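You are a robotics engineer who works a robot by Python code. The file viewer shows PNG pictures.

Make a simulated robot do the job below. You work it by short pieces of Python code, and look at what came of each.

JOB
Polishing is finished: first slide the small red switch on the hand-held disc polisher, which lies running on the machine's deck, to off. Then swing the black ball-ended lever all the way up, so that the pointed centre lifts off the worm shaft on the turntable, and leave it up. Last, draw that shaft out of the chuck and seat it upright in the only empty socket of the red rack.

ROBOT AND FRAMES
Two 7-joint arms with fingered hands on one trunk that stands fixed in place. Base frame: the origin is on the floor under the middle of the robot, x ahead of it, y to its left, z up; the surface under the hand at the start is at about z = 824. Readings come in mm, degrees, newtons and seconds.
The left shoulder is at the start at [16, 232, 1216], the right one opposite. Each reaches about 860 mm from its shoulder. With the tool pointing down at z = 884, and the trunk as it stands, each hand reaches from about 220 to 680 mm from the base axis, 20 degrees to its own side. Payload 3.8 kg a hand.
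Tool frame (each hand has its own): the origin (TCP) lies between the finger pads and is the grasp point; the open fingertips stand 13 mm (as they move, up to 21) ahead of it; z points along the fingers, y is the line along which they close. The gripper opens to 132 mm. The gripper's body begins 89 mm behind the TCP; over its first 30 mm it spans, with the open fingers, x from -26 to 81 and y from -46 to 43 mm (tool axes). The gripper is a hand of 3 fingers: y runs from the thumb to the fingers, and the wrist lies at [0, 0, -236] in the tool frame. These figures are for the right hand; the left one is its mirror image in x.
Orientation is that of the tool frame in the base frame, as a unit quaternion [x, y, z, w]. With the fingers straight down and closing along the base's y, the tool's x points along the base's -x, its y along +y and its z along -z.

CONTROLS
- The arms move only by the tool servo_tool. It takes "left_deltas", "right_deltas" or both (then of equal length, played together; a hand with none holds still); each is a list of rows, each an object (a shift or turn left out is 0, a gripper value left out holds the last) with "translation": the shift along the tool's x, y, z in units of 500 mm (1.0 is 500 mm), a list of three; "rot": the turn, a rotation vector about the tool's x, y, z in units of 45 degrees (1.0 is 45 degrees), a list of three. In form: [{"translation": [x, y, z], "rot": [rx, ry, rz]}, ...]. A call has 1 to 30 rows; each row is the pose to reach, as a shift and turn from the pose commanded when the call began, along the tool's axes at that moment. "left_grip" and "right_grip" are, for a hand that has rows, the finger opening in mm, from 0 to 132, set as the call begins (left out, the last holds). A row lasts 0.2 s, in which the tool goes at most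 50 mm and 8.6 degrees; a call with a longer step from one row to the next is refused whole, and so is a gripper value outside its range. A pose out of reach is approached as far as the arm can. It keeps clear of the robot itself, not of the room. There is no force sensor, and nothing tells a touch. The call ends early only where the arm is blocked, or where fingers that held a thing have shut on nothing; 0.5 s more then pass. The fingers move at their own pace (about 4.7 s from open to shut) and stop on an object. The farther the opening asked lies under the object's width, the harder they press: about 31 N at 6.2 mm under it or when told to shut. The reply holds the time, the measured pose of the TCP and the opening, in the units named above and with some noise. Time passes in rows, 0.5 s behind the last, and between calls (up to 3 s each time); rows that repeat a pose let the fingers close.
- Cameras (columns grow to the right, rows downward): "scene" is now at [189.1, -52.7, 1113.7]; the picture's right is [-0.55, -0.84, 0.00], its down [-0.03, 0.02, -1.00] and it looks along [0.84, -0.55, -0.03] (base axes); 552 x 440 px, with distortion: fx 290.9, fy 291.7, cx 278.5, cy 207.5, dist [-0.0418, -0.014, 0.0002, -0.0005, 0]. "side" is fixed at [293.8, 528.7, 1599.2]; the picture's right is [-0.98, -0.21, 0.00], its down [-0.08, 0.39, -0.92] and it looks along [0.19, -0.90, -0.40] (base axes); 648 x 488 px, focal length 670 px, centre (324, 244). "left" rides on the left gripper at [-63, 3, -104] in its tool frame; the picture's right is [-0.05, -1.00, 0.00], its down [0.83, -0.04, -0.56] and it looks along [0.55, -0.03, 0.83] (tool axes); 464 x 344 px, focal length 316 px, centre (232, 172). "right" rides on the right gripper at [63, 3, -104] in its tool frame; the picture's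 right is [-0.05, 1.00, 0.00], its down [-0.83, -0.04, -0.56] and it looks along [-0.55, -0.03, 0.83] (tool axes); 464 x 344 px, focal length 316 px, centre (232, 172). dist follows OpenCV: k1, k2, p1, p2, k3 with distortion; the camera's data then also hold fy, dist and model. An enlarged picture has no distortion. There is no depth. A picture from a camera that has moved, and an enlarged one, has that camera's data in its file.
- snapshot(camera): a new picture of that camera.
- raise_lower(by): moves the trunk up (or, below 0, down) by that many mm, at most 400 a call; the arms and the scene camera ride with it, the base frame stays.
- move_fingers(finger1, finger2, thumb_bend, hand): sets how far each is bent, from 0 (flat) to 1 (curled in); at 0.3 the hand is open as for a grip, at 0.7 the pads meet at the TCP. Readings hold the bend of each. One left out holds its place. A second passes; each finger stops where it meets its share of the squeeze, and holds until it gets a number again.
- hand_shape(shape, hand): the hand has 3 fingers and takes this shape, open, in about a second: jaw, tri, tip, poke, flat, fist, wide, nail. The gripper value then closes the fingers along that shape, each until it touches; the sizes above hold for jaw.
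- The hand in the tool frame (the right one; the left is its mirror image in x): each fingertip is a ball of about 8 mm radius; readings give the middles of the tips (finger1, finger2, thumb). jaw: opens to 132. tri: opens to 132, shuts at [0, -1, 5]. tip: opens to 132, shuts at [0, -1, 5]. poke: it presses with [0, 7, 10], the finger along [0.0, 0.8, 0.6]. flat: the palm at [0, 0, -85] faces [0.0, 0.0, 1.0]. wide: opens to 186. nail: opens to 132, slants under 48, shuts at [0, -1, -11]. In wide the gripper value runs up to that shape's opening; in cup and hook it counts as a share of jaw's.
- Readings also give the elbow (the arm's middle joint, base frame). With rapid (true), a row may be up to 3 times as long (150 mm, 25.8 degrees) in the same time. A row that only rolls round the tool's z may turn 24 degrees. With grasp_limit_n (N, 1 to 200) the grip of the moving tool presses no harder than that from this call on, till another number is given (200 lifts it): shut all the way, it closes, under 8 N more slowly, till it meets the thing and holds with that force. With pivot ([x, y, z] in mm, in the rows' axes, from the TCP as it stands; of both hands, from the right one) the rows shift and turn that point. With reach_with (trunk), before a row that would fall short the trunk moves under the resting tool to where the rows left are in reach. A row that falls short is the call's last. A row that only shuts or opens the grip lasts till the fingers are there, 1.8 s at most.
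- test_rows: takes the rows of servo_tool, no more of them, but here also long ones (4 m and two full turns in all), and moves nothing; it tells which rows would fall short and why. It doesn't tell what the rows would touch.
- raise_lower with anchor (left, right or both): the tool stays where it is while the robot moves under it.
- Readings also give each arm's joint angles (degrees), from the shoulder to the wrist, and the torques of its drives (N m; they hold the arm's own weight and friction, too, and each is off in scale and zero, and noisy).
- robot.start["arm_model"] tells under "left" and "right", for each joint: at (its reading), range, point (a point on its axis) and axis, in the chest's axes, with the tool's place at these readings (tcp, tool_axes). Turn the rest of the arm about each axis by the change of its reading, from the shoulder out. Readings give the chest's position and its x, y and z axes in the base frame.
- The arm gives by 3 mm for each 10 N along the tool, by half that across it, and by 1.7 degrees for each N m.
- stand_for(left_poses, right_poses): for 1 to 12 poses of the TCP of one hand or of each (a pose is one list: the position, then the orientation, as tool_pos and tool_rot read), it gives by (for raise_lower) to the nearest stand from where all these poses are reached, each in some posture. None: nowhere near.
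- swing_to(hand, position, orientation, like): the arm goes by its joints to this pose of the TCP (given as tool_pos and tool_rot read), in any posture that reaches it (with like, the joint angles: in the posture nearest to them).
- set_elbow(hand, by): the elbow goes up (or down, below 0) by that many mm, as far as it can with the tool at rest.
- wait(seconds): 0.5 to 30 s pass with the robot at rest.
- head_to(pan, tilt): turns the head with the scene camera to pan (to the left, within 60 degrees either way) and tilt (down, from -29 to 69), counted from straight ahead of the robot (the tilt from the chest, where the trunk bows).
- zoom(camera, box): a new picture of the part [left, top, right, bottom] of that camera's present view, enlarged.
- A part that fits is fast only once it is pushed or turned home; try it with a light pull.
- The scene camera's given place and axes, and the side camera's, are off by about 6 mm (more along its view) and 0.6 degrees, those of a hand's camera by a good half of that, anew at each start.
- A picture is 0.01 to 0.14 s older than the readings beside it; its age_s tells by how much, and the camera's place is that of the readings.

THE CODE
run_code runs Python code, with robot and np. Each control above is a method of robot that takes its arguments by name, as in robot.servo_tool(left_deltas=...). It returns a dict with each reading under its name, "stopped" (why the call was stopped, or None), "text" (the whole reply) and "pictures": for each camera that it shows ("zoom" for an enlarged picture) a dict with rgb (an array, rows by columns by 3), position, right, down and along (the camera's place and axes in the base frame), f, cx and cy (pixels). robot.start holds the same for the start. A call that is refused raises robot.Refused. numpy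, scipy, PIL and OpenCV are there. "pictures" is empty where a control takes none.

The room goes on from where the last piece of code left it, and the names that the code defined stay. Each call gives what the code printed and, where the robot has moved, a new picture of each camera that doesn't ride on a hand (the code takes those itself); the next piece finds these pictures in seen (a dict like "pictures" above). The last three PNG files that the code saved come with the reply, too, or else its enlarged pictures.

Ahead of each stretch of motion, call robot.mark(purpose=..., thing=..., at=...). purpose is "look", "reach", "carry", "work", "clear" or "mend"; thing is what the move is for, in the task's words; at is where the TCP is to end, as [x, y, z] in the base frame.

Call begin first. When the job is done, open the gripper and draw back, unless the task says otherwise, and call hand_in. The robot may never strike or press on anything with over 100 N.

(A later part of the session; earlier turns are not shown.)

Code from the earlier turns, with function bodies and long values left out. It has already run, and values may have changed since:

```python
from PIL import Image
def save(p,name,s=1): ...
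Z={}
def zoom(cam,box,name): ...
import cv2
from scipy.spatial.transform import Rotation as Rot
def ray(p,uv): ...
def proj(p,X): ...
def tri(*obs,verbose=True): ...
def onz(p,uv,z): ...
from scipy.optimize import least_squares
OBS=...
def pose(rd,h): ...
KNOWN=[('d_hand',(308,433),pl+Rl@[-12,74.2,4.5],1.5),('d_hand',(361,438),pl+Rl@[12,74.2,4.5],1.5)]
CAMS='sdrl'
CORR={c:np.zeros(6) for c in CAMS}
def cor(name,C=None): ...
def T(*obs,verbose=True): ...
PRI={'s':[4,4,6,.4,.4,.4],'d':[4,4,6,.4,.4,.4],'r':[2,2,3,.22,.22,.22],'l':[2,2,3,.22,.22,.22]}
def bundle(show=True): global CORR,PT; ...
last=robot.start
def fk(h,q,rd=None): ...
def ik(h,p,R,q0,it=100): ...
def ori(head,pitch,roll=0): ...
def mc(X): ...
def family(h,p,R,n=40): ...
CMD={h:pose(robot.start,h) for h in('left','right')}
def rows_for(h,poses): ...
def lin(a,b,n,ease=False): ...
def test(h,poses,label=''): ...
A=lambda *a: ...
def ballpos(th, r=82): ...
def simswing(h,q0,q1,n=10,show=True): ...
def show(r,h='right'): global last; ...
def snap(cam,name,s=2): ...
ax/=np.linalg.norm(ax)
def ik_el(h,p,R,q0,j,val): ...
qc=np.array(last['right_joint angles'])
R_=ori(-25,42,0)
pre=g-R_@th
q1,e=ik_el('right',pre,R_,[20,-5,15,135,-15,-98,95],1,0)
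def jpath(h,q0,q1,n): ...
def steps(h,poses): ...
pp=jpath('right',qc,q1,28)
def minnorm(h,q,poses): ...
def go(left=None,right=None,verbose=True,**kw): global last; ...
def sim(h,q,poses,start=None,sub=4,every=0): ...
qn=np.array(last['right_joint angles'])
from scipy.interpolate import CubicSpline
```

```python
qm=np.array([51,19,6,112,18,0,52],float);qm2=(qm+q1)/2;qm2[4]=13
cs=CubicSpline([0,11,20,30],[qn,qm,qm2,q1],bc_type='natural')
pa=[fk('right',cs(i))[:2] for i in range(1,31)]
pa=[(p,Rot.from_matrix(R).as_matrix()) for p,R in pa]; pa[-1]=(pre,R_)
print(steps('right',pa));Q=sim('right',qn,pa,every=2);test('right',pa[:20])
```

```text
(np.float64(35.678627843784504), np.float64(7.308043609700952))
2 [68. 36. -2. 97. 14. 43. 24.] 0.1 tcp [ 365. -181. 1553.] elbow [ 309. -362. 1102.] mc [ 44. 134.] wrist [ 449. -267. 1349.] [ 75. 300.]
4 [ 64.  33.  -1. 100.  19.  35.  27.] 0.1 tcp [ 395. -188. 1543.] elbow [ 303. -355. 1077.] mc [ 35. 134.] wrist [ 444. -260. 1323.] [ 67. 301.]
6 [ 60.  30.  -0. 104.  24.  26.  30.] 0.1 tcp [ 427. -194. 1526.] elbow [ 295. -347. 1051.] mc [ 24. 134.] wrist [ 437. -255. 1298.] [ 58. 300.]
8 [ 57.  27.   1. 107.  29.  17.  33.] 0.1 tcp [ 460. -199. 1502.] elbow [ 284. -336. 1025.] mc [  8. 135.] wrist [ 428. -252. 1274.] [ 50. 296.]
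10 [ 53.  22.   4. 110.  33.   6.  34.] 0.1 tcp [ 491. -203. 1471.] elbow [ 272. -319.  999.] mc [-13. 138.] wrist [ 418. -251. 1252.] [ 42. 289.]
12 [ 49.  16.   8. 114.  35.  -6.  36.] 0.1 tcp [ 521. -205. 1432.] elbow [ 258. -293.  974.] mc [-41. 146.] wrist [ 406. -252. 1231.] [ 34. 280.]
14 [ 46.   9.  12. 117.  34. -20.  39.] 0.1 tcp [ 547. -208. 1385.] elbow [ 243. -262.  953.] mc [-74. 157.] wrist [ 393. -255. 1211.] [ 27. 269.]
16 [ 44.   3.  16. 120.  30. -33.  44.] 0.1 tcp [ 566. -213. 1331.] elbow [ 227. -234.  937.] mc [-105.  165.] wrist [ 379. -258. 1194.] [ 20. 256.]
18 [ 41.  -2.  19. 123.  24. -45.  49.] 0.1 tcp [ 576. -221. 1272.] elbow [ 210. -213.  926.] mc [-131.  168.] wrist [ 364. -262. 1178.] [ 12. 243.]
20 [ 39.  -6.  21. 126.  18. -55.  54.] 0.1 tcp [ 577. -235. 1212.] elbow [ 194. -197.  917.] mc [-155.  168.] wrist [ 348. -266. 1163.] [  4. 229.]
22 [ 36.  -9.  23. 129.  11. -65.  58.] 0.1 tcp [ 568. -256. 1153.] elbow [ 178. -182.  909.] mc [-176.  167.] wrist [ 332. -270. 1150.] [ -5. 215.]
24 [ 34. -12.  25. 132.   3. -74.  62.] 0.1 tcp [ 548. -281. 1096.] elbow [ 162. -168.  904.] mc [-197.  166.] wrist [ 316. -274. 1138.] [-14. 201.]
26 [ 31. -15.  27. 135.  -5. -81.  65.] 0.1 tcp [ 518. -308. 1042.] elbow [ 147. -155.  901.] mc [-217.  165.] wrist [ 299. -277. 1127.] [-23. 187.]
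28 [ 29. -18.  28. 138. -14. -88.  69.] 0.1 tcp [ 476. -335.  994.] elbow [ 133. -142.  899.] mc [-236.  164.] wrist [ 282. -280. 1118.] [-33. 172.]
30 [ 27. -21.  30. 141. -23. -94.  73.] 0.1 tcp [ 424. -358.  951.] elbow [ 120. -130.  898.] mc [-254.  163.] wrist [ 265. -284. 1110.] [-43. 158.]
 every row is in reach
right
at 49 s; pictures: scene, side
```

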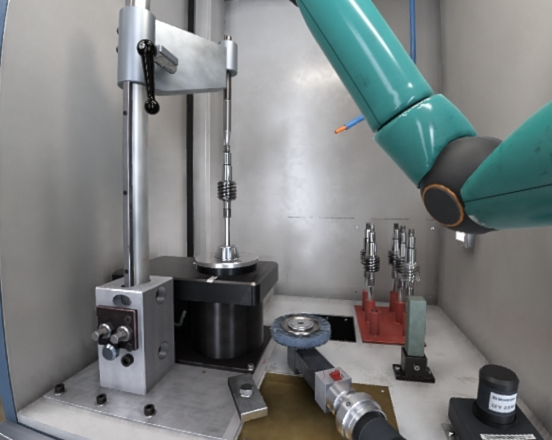

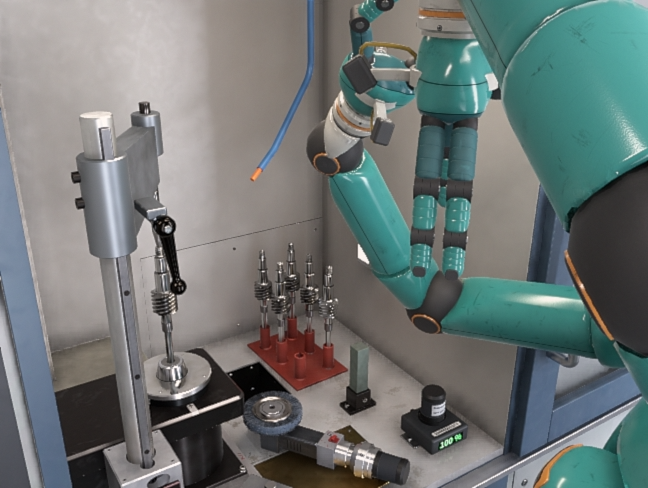

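```python
r=go(right=pp[4:18])
snap('right','r2');
```

```text
right t 53.9 tcp [ 583.2 -286.4 1297.9] err [ 0.66 -0.02 -0.97] [0.28 0.07 0.05] 
   q [45.7, -4.6, 23.7, 121.1, 8.7, -38.4, 33.4] elbow mc [-133.  191.  941.] open 92.3 
   tq [10.62, 2.28, -2.59, 4.6, 0.04, 0.57, 0.16] chest [-17.2, -0.0, 1183.3]
["right joints allow a turn about the tool's z of: [60.0, -340.0]"]
at 54 s; pictures: scene, side, r2.png
```

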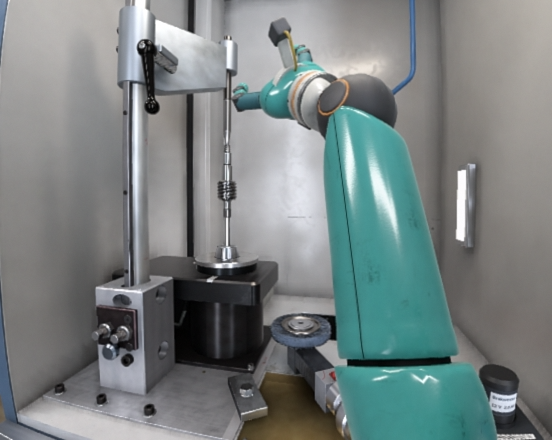

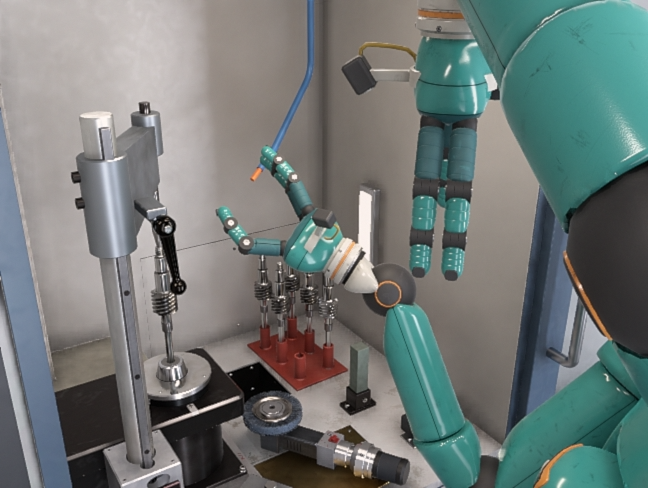

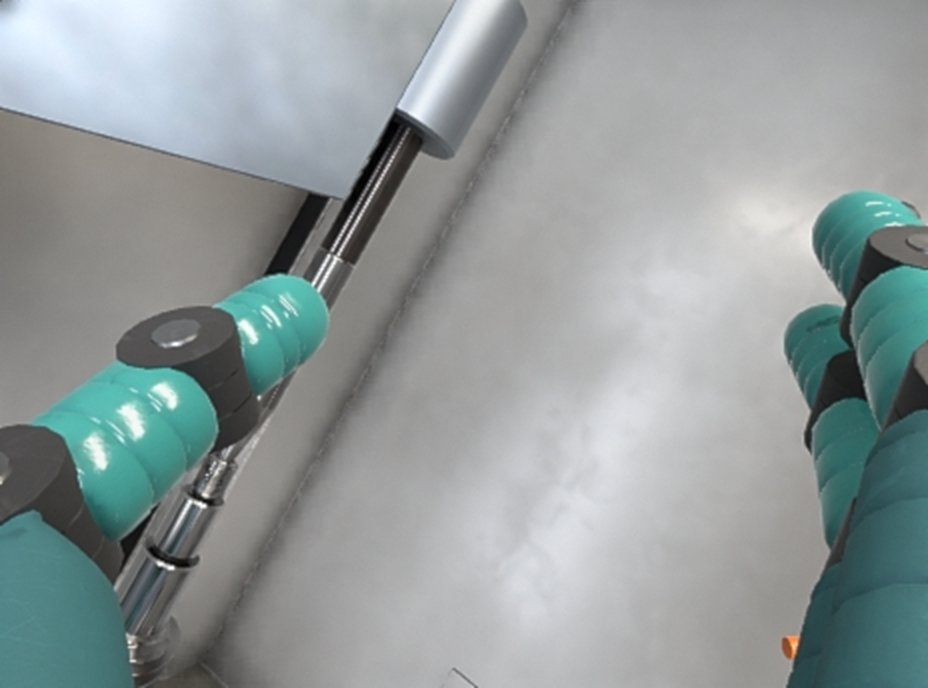

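```python
from PIL import ImageDraw
def tips(r,h):
    p,R=pose(r,h); return [p+R@np.array(t) for t in r[h+'_fingertips']]
def zoomat(cam,X,half,name,marks=(),rad=None,asp=None):
    p=robot.snapshot(camera=cam)['pictures'][cam]; Z[name]=p
    u,v=proj(cor(name),X); H,Wd=p['rgb'].shape[:2]; hw=half*Wd/H
    u=np.clip(u,hw,Wd-hw);v=np.clip(v,half,H-half)
    z=robot.zoom(camera=cam,box=[int(round(u-hw)),int(round(v-half)),int(round(u+hw)),int(round(v+half))])['pictures']['zoom'];Z[name]=z
    draw(name,marks,rad); print(name,'mm/px',round(float((np.array(X)-z['position'])@z['along']/z['f']),3),'at',proj(cor(name),X))
def draw(name,marks=(),rad=None,s=2):
    z=Z[name];im=Image.fromarray(z['rgb'].astype(np.uint8));im=im.resize((im.width*s,im.height*s),Image.LANCZOS);d=ImageDraw.Draw(im);c=cor(name)
    for X in marks:
        u,v=proj(c,X)*s; d.line([u-5,v,u+5,v],fill=(255,255,0));d.line([u,v-5,u,v+5],fill=(255,255,0))
        if rad:
            dd=X-c['position'];dd/=np.linalg.norm(dd);e1=np.cross(dd,c['down']);e1/=np.linalg.norm(e1);e2=np.cross(dd,e1)
            d.line([tuple(proj(c,X+rad*(np.cos(t)*e1+np.sin(t)*e2))*s) for t in np.linspace(0,2*np.pi,40)],fill=(255,255,0))
    im.save(name+'.png')
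tp=tips(last,'right');rdA=last
zoomat('side',CMD['right'][0],60,'d_c1',tp,8)
zoomat('scene',tp[2],40,'s_c1',tp,8)
draw('r2',tp+[A(710.3,-284.1,z) for z in (1213,1300,1350)],8)
```

```text
d_c1 mm/px 0.332 at [325.32 245.98]
s_c1 mm/px 0.289 at [277.2  227.41]
at 57 s; pictures: d_c1.png, s_c1.png, r2.png
```

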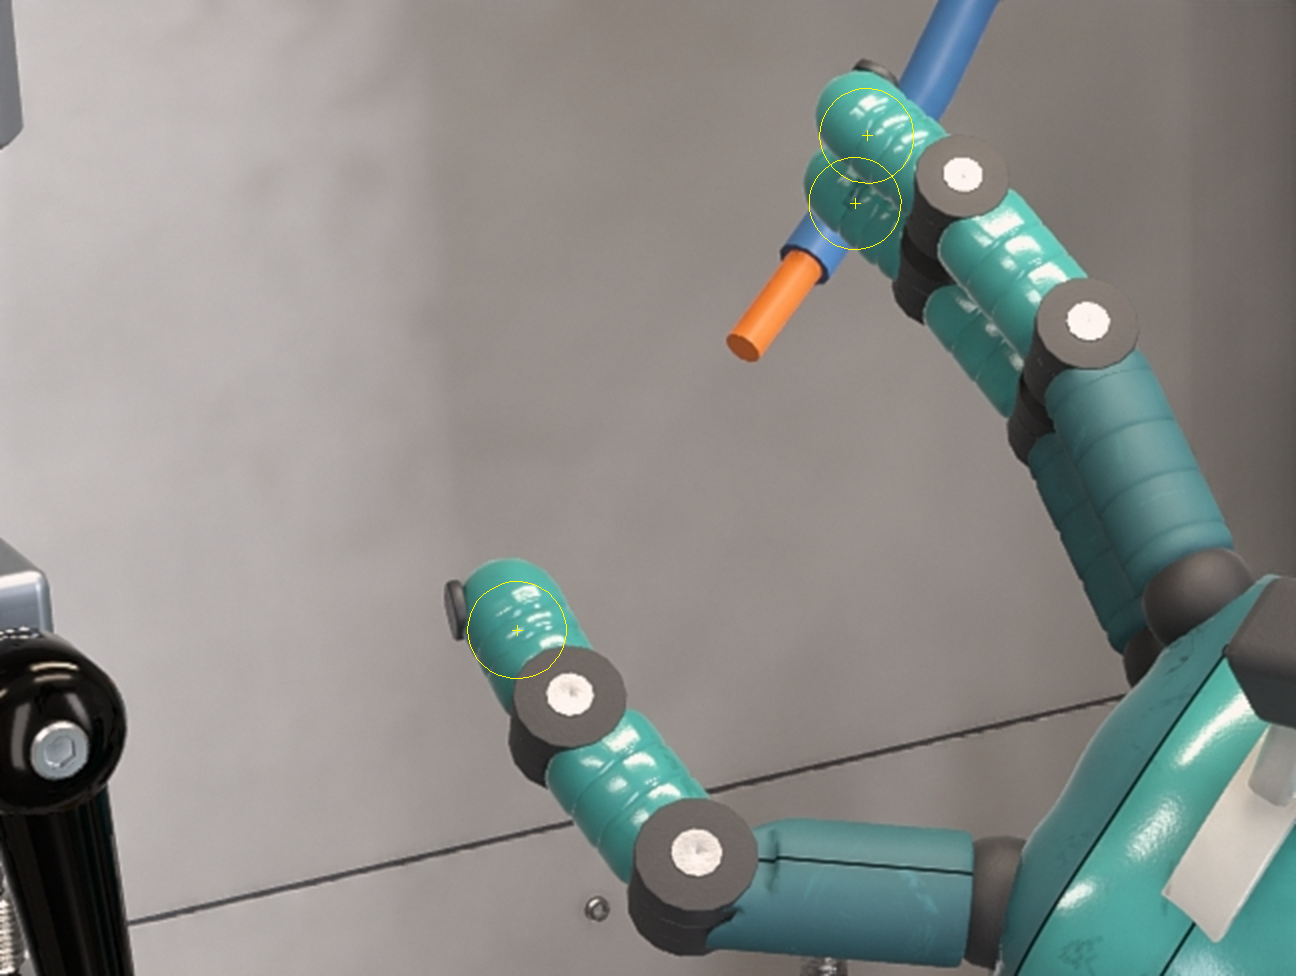

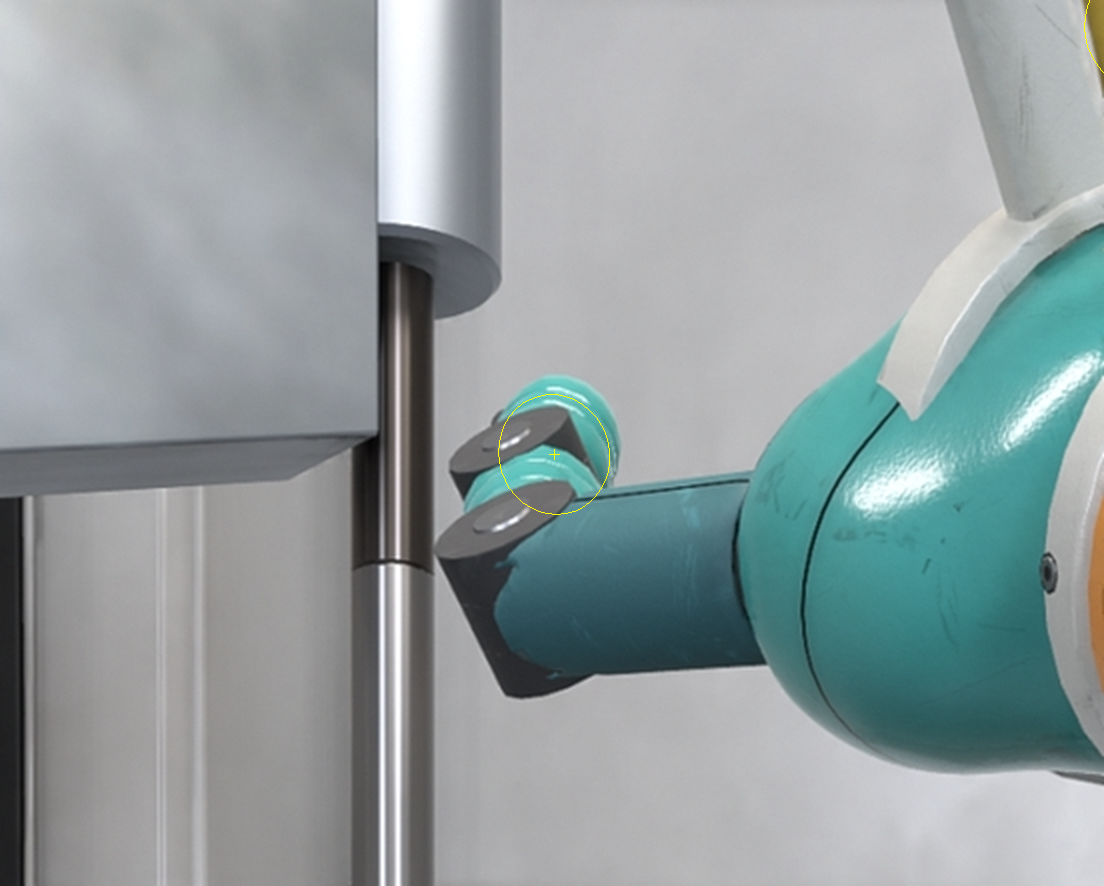

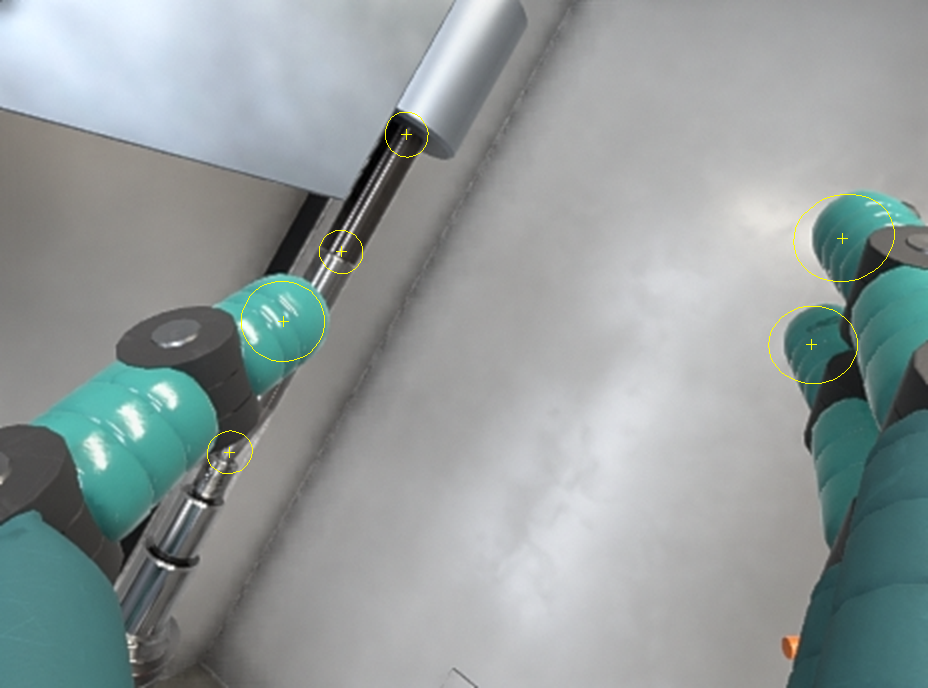

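```python
h2=lambda u,v:(u/2,v/2)
KNOWN+=[('d_c1',h2(513,607),tp[2],1.),('d_c1',h2(861,117),tp[0],1.2),('d_c1',h2(849,187),tp[1],1.2),('s_c1',h2(560,438),tp[2],1.),
        ('r2',h2(287,318),tp[2],.8),('r2',h2(860,237),tp[0],1.),('r2',h2(827,345),tp[1],1.)]
OBS['qring']=[('r2',h2(337,259)),('s_c1',h2(393,571))]
bundle(True)
test('right',pp[18:])
```

```text
chuck r_b [0.06 1.41]
   bscrew r_b [0.09 1.64]
  known d_hand [ 0.26 -0.61]
  known d_hand [ 0.87 -0.54]
  known d_c1 [-0.05  1.23]
  known d_c1 [0.7  0.24]
  known d_c1 [ 0.77 -0.1 ]
  known s_c1 [-1.07 -0.13]
  known r2 [-0.28  0.56]
  known r2 [-0.4  -0.15]
  known r2 [-0.41  0.08]
s [ 7.84  1.62  0.61 -0.05  0.1  -0.15]
d [ 2.86 -1.66 -0.02 -0.09 -0.06 -0.19]
r [-0.49 -0.59  3.64  0.2   0.31 -0.03]
l [ 0.  0.  0.  0. -0.  0.]
c1 [ 483.58 -316.39  869.77]
c2 [ 475.5  -355.99  868.88]
c3 [ 446.37 -349.33  869.21]
c4 [ 454.81 -310.62  869.7 ]
pscrew [ 409.18 -303.92  873.11]
nub [ 458.8  -331.58  878.34]
ball [ 611.22 -131.45 1235.07]
hub [ 615.85 -123.04 1316.2 ]
hscrew [ 609.56 -117.26 1314.65]
keyscrew [ 662.68 -102.81 1235.  ]
sock [ 573.24 -556.47  875.08]
rk1 [ 568.86 -515.02  823.48]
rk2 [ 484.69 -603.89  824.12]
chuck [ 708.9  -283.31 1018.2 ]
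w1 [ 745.72 -688.81 1029.92]
w2 [ 747.21 -690.45  844.76]
gscrew [ 431.19 -482.59  844.83]
gscrew2 [ 463.82 -479.85  832.05]
brass [ 449.1  -421.18  821.45]
brassc [ 450.55 -436.76  821.03]
chscrew [ 341.69 -416.61  826.17]
disc [ 570.26 -357.54  898.89]
bscrew [ 597.5  -276.39  836.73]
blk1 [ 624.6  -117.15  979.41]
blk2 [680.15 -61.7  979.07]
blk3 [ 681.29 -173.44  978.69]
keyscrew2 [ 662.85 -102.39 1001.99]
qring [ 705.34 -282.91 1296.82]
 every row is in reach
right
at 59 s; pictures: scene, side
```

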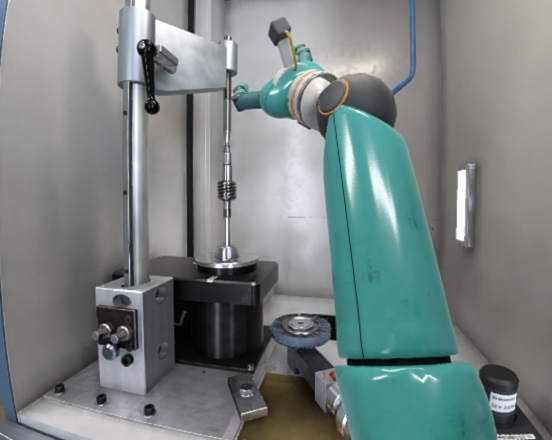

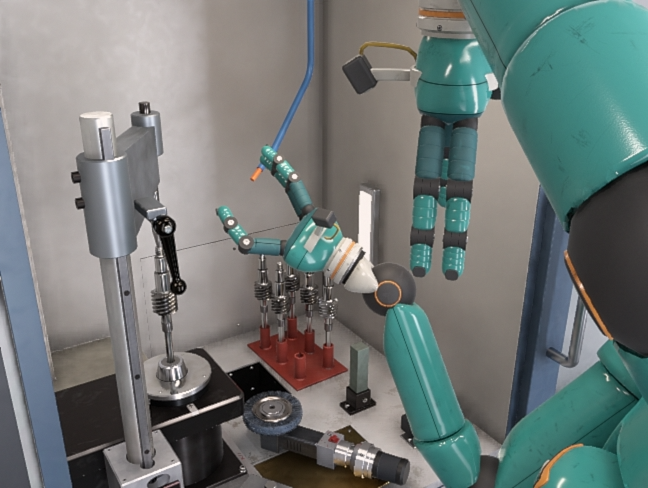

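```python
th=A(0,-32.8,4.2)
Rsw=ori(-25,47,0);g=PT['nub']-ax*17;g[2]=920;pre2=g-Rsw@th
path=pp[18:26]
path+=lin(path[-1],(pre2,Rsw),3)
path+=[]
print(steps('right',path));sim('right',last['right_joint angles'],path,every=3)
robot.mark(purpose='reach',thing='red switch on the disc polisher',at=pre2.round().tolist())
r=go(right=path)
tp=tips(r,'right');print(r['right_fingertips'],tp[2])
mk=[PT[k] for k in('nub','c1','c2','c3','c4','pscrew')]+[tp[2]]
mid=(PT['nub']+tp[2])/2
zoomat('side',mid,42,'d_2',mk);zoomat('scene',mid,40,'s_2',mk);zoomat('right',mid,90,'r_2',mk)
```

```text
(np.float64(41.940040332248515), np.float64(8.291147576402185))
3 [ 43. -15.  31. 127.  -1. -55.  41.] 0.1 tcp [ 574. -321. 1190.] elbow [ 198. -143.  934.] mc [-190.  209.] wrist [ 344. -272. 1161.] [  5. 222.]
6 [ 40. -23.  37. 133. -12. -69.  50.] 0.2 tcp [ 531. -347. 1079.] elbow [ 171. -109.  932.] mc [-232.  214.] wrist [ 312. -277. 1136.] [-14. 196.]
9 [ 32. -23.  34. 137. -21. -86.  65.] 0.1 tcp [ 464. -357.  982.] elbow [ 139. -116.  912.] mc [-250.  187.] wrist [ 284. -281. 1115.] [-31. 173.]
11 [ 29. -23.  34. 137. -24. -94.  71.] 0.1 tcp [ 426. -356.  923.] elbow [ 125. -119.  904.] mc [-258.  174.] wrist [ 280. -288. 1096.] [-29. 165.]
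right t 62.0 tcp [ 427.5 -355.7  922.8] err [ 1.78  0.79 -0.27] [ 0.01 -0.04  0.05] 
   q [20.7, -8.8, 21.2, 135.9, -17.3, -100.2, 87.0] elbow mc [-219.  103.  872.] open 92.3 
   tq [6.27, 0.21, -1.7, 4.64, 0.09, 0.47, 0.11] chest [-16.9, -0.1, 1183.3]
["right joints allow a turn about the tool's z of: [0.0, -360.0]"]
[[11.7, 74.0, 4.7], [-12.1, 74.4, 4.6], [-0.3, -32.7, 4.0]] [ 443.57 -327.11  919.69]
d_2 mm/px 0.277 at [324.35 242.44]
s_2 mm/px 0.25 at [270.84 215.52]
r_2 mm/px 0.246 at [231.72 171.99]
at 64 s; pictures: scene, side, d_2.png, s_2.png, r_2.png
```

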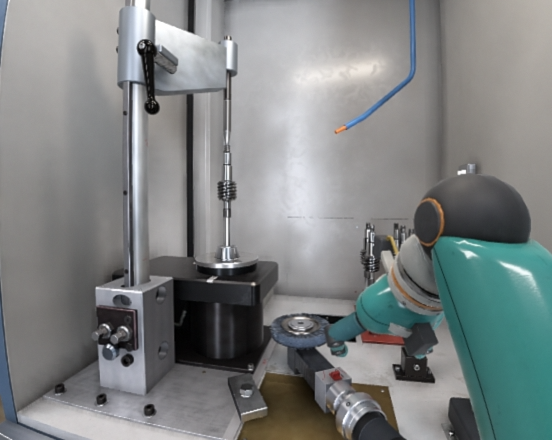

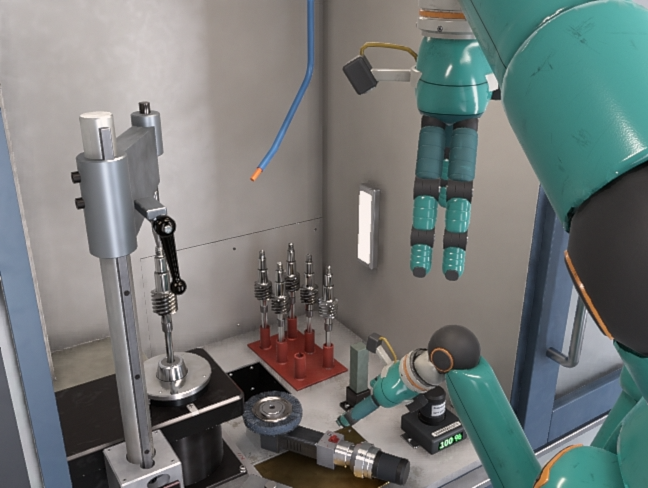

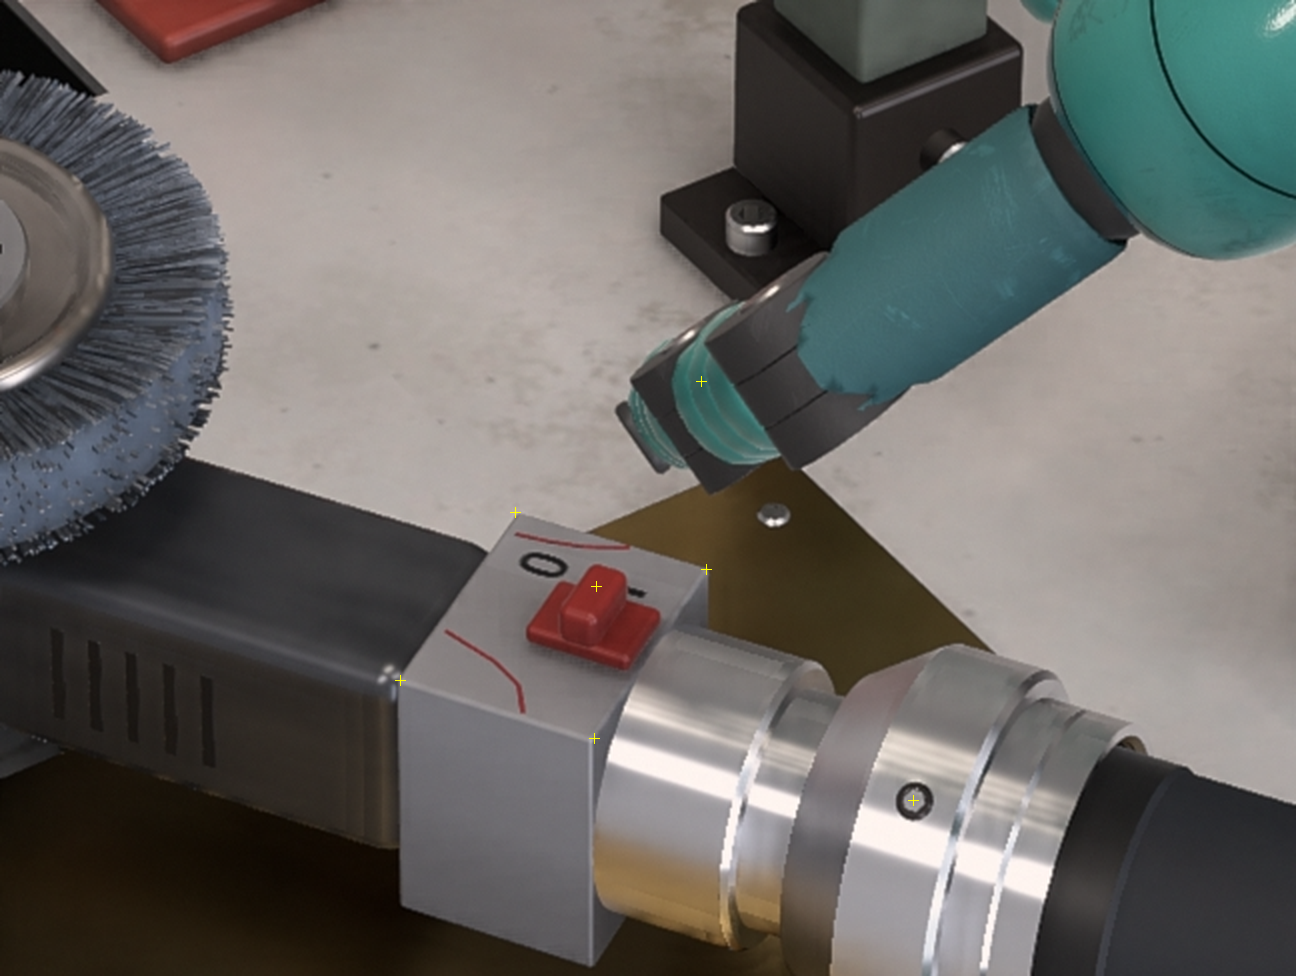

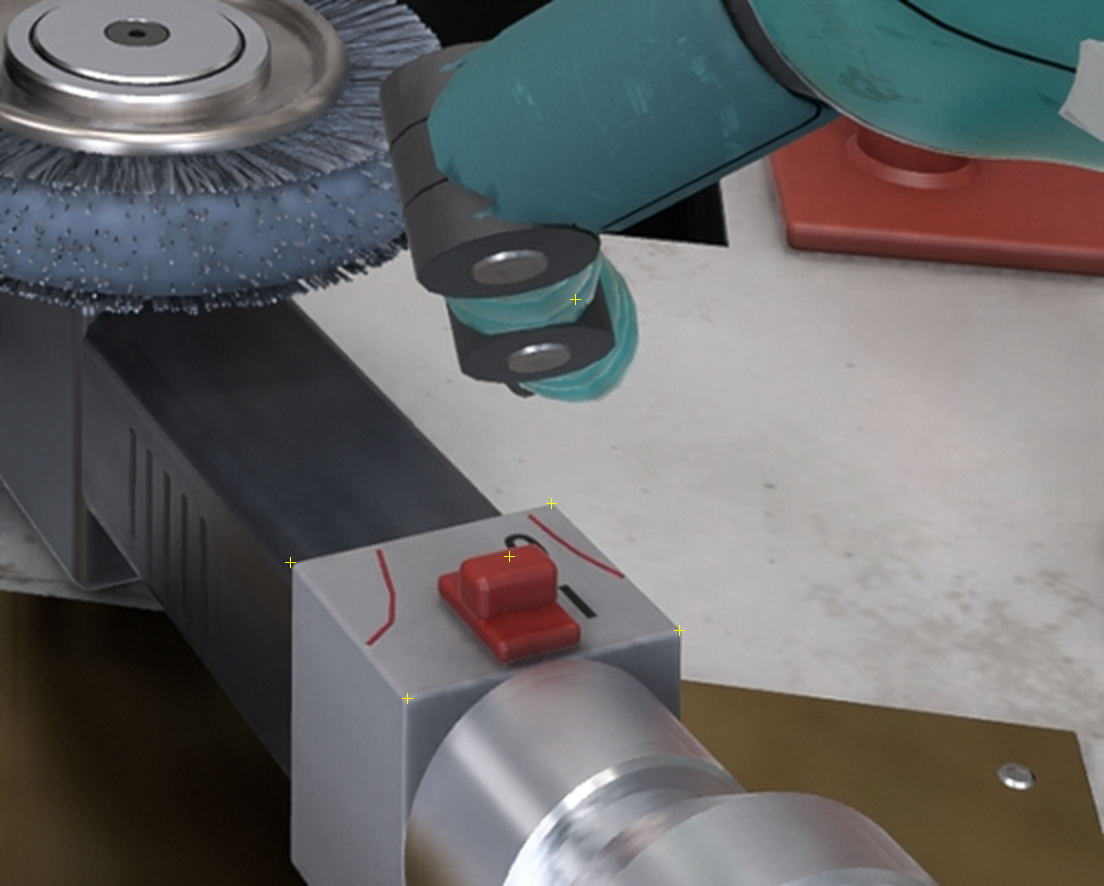

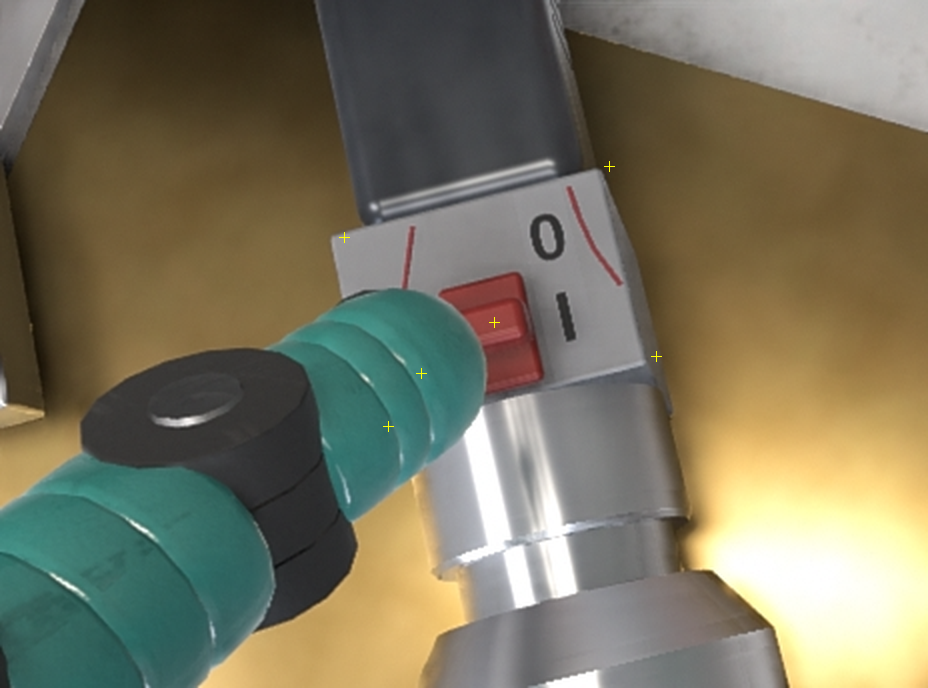

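```python
rdB=last
# points fixed in the tool frame: (name, sign of x, picture, uv, reading)
TOOLP={'pinD':A(10,-45,-12),'pinM':A(11,-60,-40),'tipv':A(0,-33,6)}
TOBS=[('pinD',1,'d_c1',h2(570,694),rdA,.4),('pinD',1,'s_c1',h2(510,439),rdA,.4),('pinD',1,'r2',h2(176,334),rdA,.4),('pinD',1,'r_2',h2(196,402),rdB,.4),('pinD',-1,'s_2',h2(540,359),rdB,.4),
('pinM',1,'d_c1',h2(696,852),rdA,.4),('pinM',1,'s_c1',h2(502,519),rdA,.4),('pinM',-1,'s_2',h2(510,268),rdB,.4),
('pinD',1,'d_2',h2(680,342),rdB,.8),('pinM',1,'d_2',h2(766,293),rdB,.8),
('tipv',0,'d_c1',h2(513,609),rdA,.8),('tipv',0,'r_2',h2(410,372),rdB,.8),('tipv',0,'s_2',h2(574,322),rdB,1.2),('tipv',0,'s_c1',h2(562,441),rdA,1.2)]
KNOWN=[(a,b,c,3.0) for a,b,c,s in KNOWN]
OBS['c1'].append(('r_2',h2(331,238)));OBS['c2'].append(('r_2',h2(601,169)));OBS['c3'].append(('r_2',h2(644,361)))
OBS['c1']+=[('s_2',h2(293,567)),('d_2',h2(400,680))];OBS['c2']+=[('s_2',h2(551,506)),('d_2',h2(519,514))];OBS['c3']+=[('s_2',h2(679,630)),('d_2',h2(707,571))];OBS['brass']+=[('s_2',h2(1016,776)),('d_2',h2(773,515))]
OBS.pop('qring')
def bundle(show=True):
    global CORR,PT
    names=list(OBS);tn=list(TOOLP);N=24+3*len(names)
    x0=np.concatenate([CORR[c] for c in CAMS]+[T(*OBS[n],verbose=False) for n in names]+[TOOLP[n] for n in tn]+[np.zeros(6)])
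    def res(x,rep=False):
        C={c:x[6*i:6*i+6] for i,c in enumerate(CAMS)}
        cache={};dA,dB=x[-6:-3],x[-3:]
        def g(n):
            if n not in cache:
                cache[n]=cor(n,C)
                if n=='r2':cache[n]['position']=cache[n]['position']+dA
                if n=='r_2':cache[n]['position']=cache[n]['position']+dB
            return cache[n]
        r=[C[c]/PRI[c] for c in CAMS]+[dA/.8,dB/.8]
        for i,n in enumerate(names):
            X=x[24+3*i:27+3*i]
            for pn,uv in OBS[n]:
                p=g(pn); mm=((X-p['position'])@p['along'])/p['f']
                e=(proj(p,X)-uv)*mm; r.append(e/np.hypot(mm*0.8,0.4))
                if rep and np.linalg.norm(e)>1.2: print('  ',n,pn,e)
        for pn,uv,X,s in KNOWN:
            p=g(pn); mm=((X-p['position'])@p['along'])/p['f']
            e=(proj(p,X)-uv)*mm; r.append(e/s)
        for n,sg,pn,uv,rd,s in TOBS:
            i=tn.index(n);t,R=pose(rd,'right');X=t+R@(x[N+3*i:N+3*i+3]*[sg,1,1])+(dA if rd is rdA else dB)
            p=g(pn); mm=((X-p['position'])@p['along'])/p['f']
            e=(proj(p,X)-uv)*mm; r.append(e/s)
            if rep: print('  tool',n,pn,e)
        r.append(x[N+6:N+7])
        return np.concatenate(r)
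    s=least_squares(res,x0,loss='soft_l1',f_scale=2)
    res(s.x,show)
    CORR={c:s.x[6*i:6*i+6] for i,c in enumerate(CAMS)}
    PT={n:s.x[24+3*i:27+3*i] for i,n in enumerate(names)}
    for c in CAMS: print(c,CORR[c])
    print(s.x[N:])
    for n in ['nub','c1','c2','c3','c4','brassc','ball','hub','hscrew','sock','chuck']: print(n,PT[n])
bundle()
```

```text
chuck r_b [0.14 1.38]
   bscrew r_b [0.09 1.39]
  tool pinD d_c1 [-0.   0.1]
  tool pinD s_c1 [-0.26 -0.02]
  tool pinD r2 [-0.58  0.15]
  tool pinD r_2 [ 1.04 -0.24]
  tool pinD s_2 [ 0.   -0.15]
  tool pinM d_c1 [0.   0.12]
  tool pinM s_c1 [ 0.11 -0.09]
  tool pinM s_2 [0.05 0.04]
  tool pinD d_2 [ 0.33 -0.5 ]
  tool pinM d_2 [-0.31  0.42]
  tool tipv d_c1 [-0.09 -0.09]
  tool tipv r_2 [-0.    0.25]
  tool tipv s_2 [-0.2   0.18]
  tool tipv s_c1 [0.28 0.08]
s [ 7.56  0.07  1.69 -0.03  0.1  -0.41]
d [ 1.47  0.83  2.82  0.11  0.01 -0.35]
r [ 1.76 -1.5   3.81  0.1   0.14 -0.09]
l [-0.  0.  0.  0. -0. -0.]
[  9.25 -43.28 -13.64  10.1  -55.11 -45.48  -0.   -32.06   4.52   0.16  -0.55  -0.03   0.12   0.53  -0.28]
nub [ 457.91 -331.34  881.7 ]
c1 [ 482.63 -316.49  872.8 ]
c2 [ 474.37 -355.65  872.26]
c3 [ 445.52 -348.88  872.79]
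c4 [ 453.95 -310.53  873.04]
brassc [ 449.58 -436.06  825.23]
ball [ 610.24 -130.87 1235.26]
hub [ 615.26 -122.23 1316.07]
hscrew [ 609.   -116.49 1314.52]
sock [ 571.77 -555.1   879.07]
chuck [ 707.22 -282.97 1019.97]
at 64 s; pictures: none, as the robot has not moved
```

```python
th=A(0,-32.3,4.4)
off=pose(last,'right')[0]+A(0.1,0.5,-0.3)-CMD['right'][0];print(off)
def thumb_at(s,z): 
    g=PT['nub']+ax*s;g[2]=z;return (g-Rsw@th-off,Rsw)
path=[thumb_at(-16,905),thumb_at(-16,893),thumb_at(-15.5,887),thumb_at(-13.5,885.2)]+[thumb_at(s,885.2) for s in np.linspace(-11,1,6)]
robot.mark(purpose='work',thing='red switch on the disc polisher',at=path[-1][0].round().tolist())
r=go(right=path)
tp=tips(r,'right');print(r['right_fingertips'],tp[2])
mk=[PT[k] for k in('nub','c1','c2','c3','c4','pscrew')]+[tp[2]]
mid=PT['nub']
zoomat('side',mid,42,'d_3',mk);zoomat('scene',mid,40,'s_3',mk);zoomat('right',mid,90,'r_3',mk)
```

```text
[ 1.88  1.29 -0.57]
right t 66.2 tcp [ 441.6 -360.3  889.4] err [0.95 0.55 0.41] [0.25 0.06 0.14] 
   q [16.9, -6.4, 19.5, 130.3, -14.2, -93.3, 91.5] elbow mc [-221.   81.  866.] open 87.5 
   tq [5.48, 1.06, -1.46, 4.8, -0.07, 0.48, 0.13] chest [-17.1, -0.0, 1183.3]
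["right joints allow a turn about the tool's z of: [0.0, -360.0]"]
[[11.7, 74.0, 4.7], [-12.1, 74.4, 4.6], [-0.1, -28.0, 1.3]] [ 454.11 -335.23  888.48]
d_3 mm/px 0.281 at [324.55 246.71]
s_3 mm/px 0.257 at [269.59 213.33]
r_3 mm/px 0.217 at [232.42 171.4 ]
at 68 s; pictures: scene, side, d_3.png, s_3.png, r_3.png
```

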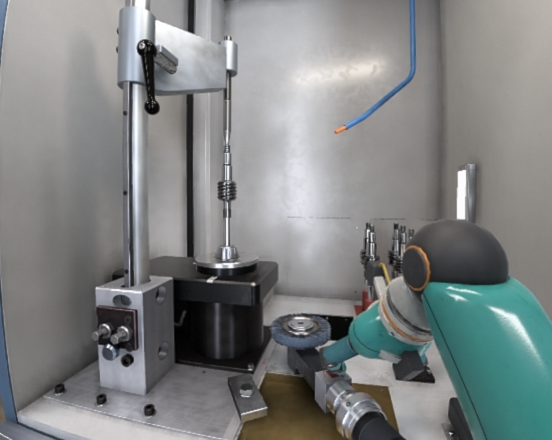

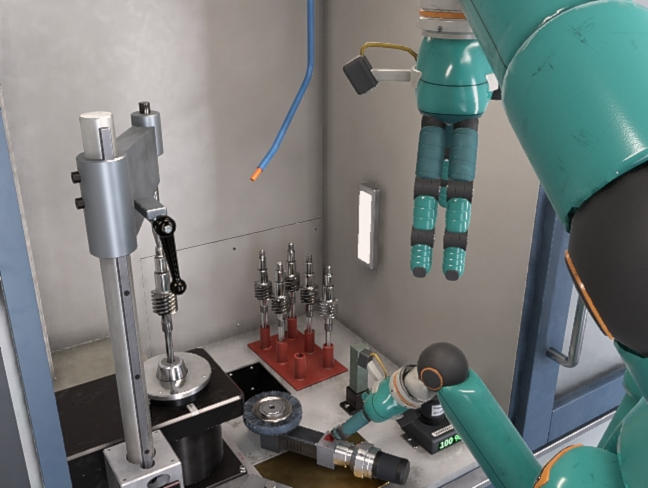

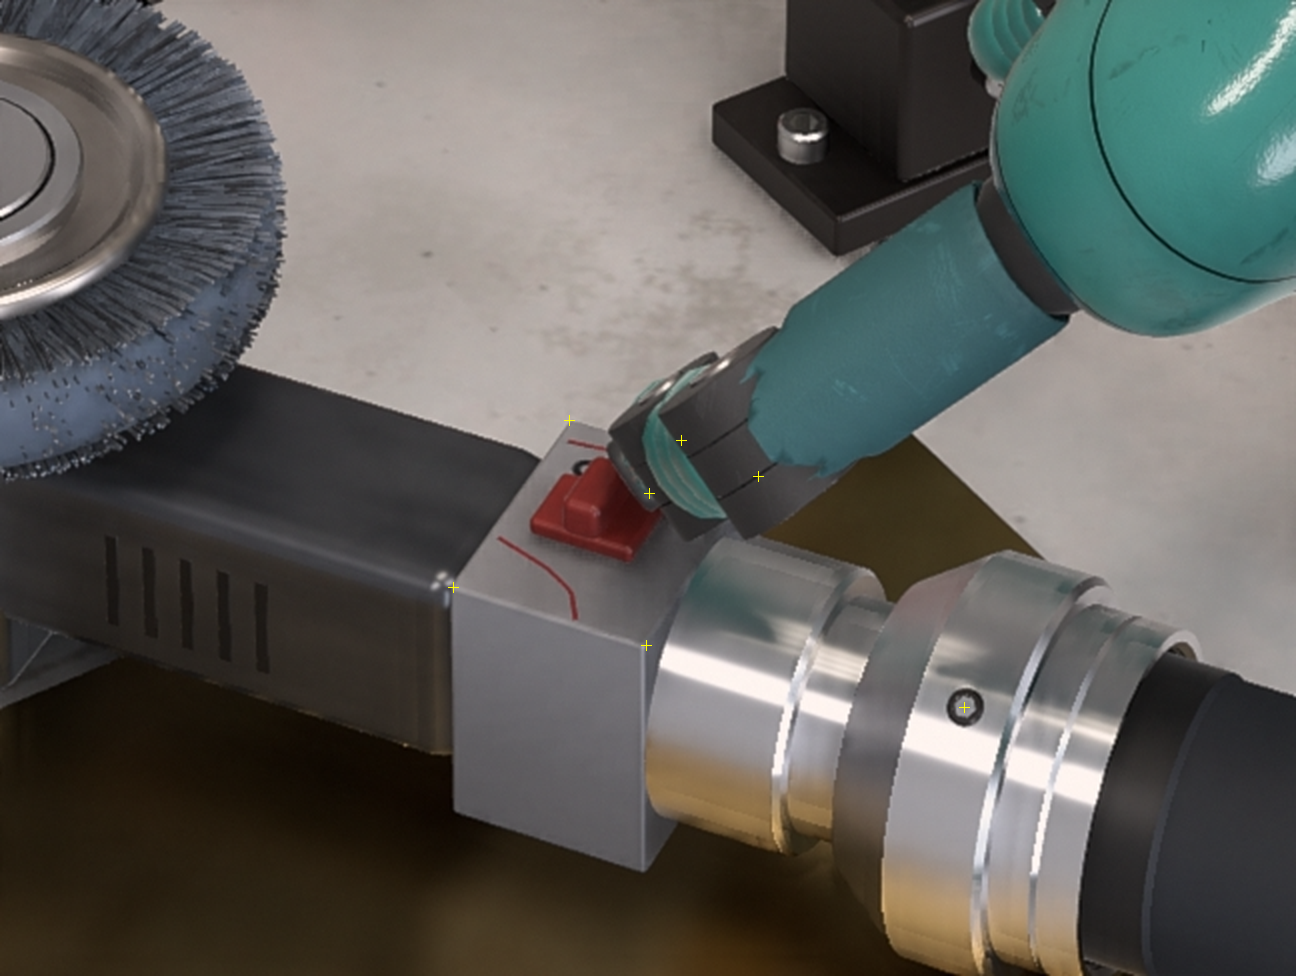

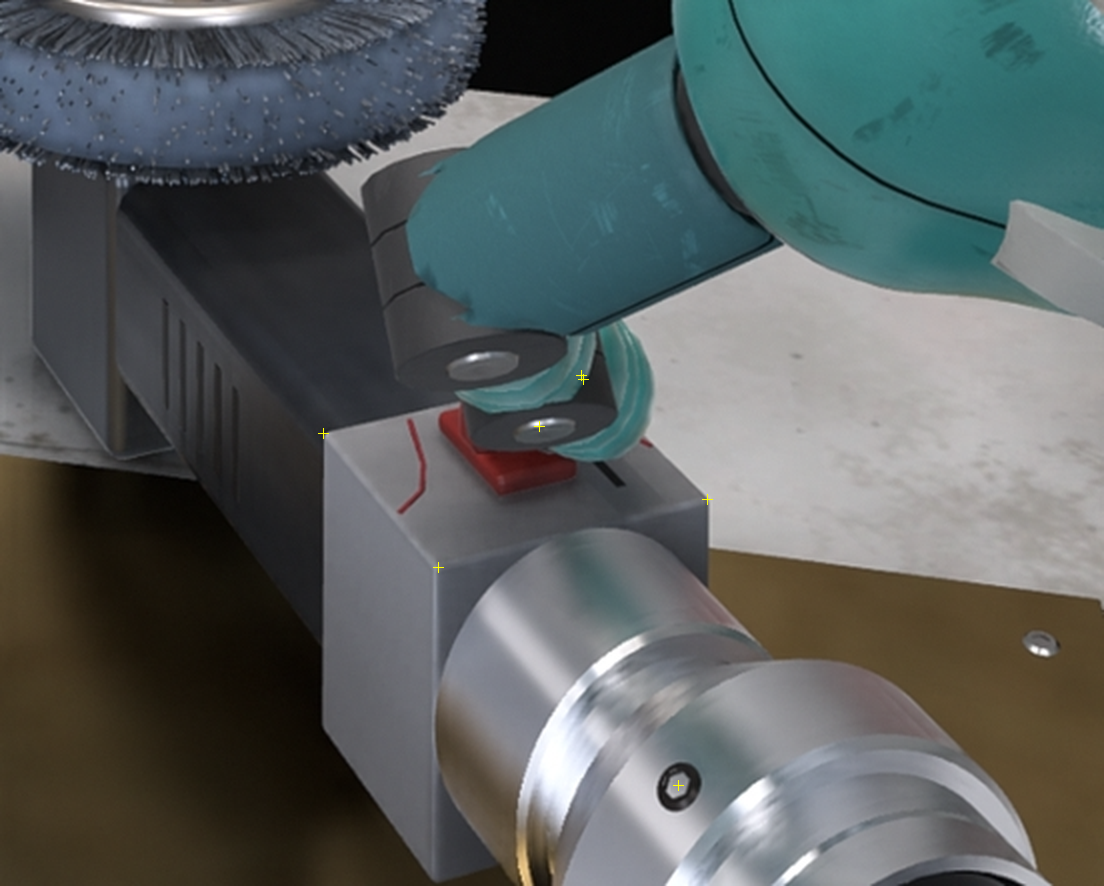

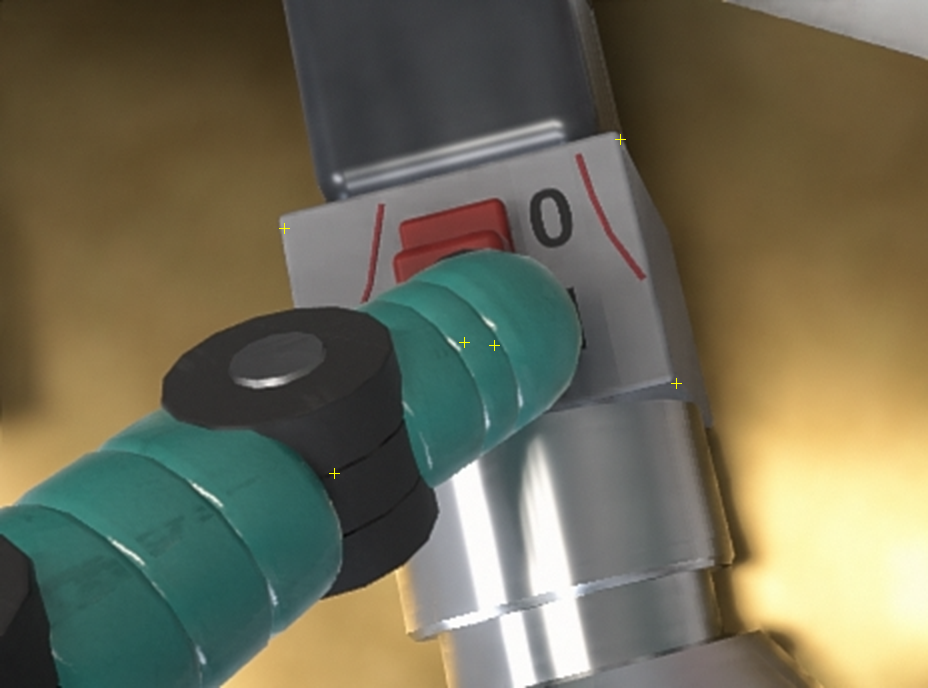

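```python
cen=(PT['c1']+PT['c2']+PT['c3']+PT['c4'])/4
for n,pn,uv,z in [('I','s_2',(577,601),872.7),('O','d_2',(543,565),872.7),('plate0','d_2',(527,637),874.5),('plate1','d_3',(530,525),874.5),('plate0','s_2',(505,650),875),('plate1','s_3',(500,481),875)]:
    X=onz(cor(pn),h2(*uv),z);print(n,round((X-cen)@ax,1))
print('nub0',(PT['nub']-cen)@ax)
ims=[]
for i in range(3):
    zoomat('side',PT['disc'],42,'d_disc%d'%i);ims.append(Z['d_disc%d'%i]['rgb'].astype(float))
for i in (1,2):
    d=np.abs(cv2.GaussianBlur(ims[i]-ims[i-1],(0,0),1)).mean(2);print(d[100:400,120:520].mean(),d[:60].mean(),d.max())
Image.fromarray(np.clip(d*10,0,255).astype(np.uint8)).save('diff.png')
```

```text
I -5.0
O 6.7
plate0 1.6
plate1 9.5
plate0 -13.4
plate1 -5.2
nub0 -6.3900702392261
d_disc0 mm/px 0.289 at [322.75 245.34]
d_disc1 mm/px 0.289 at [322.75 245.34]
d_disc2 mm/px 0.289 at [322.75 245.34]
5.093606890633911 0.3766919279240745 89.78793601070412
4.994835276372876 0.3767442642106284 98.43632615910929
at 72 s; pictures: d_disc1.png, d_disc2.png, diff.png
```

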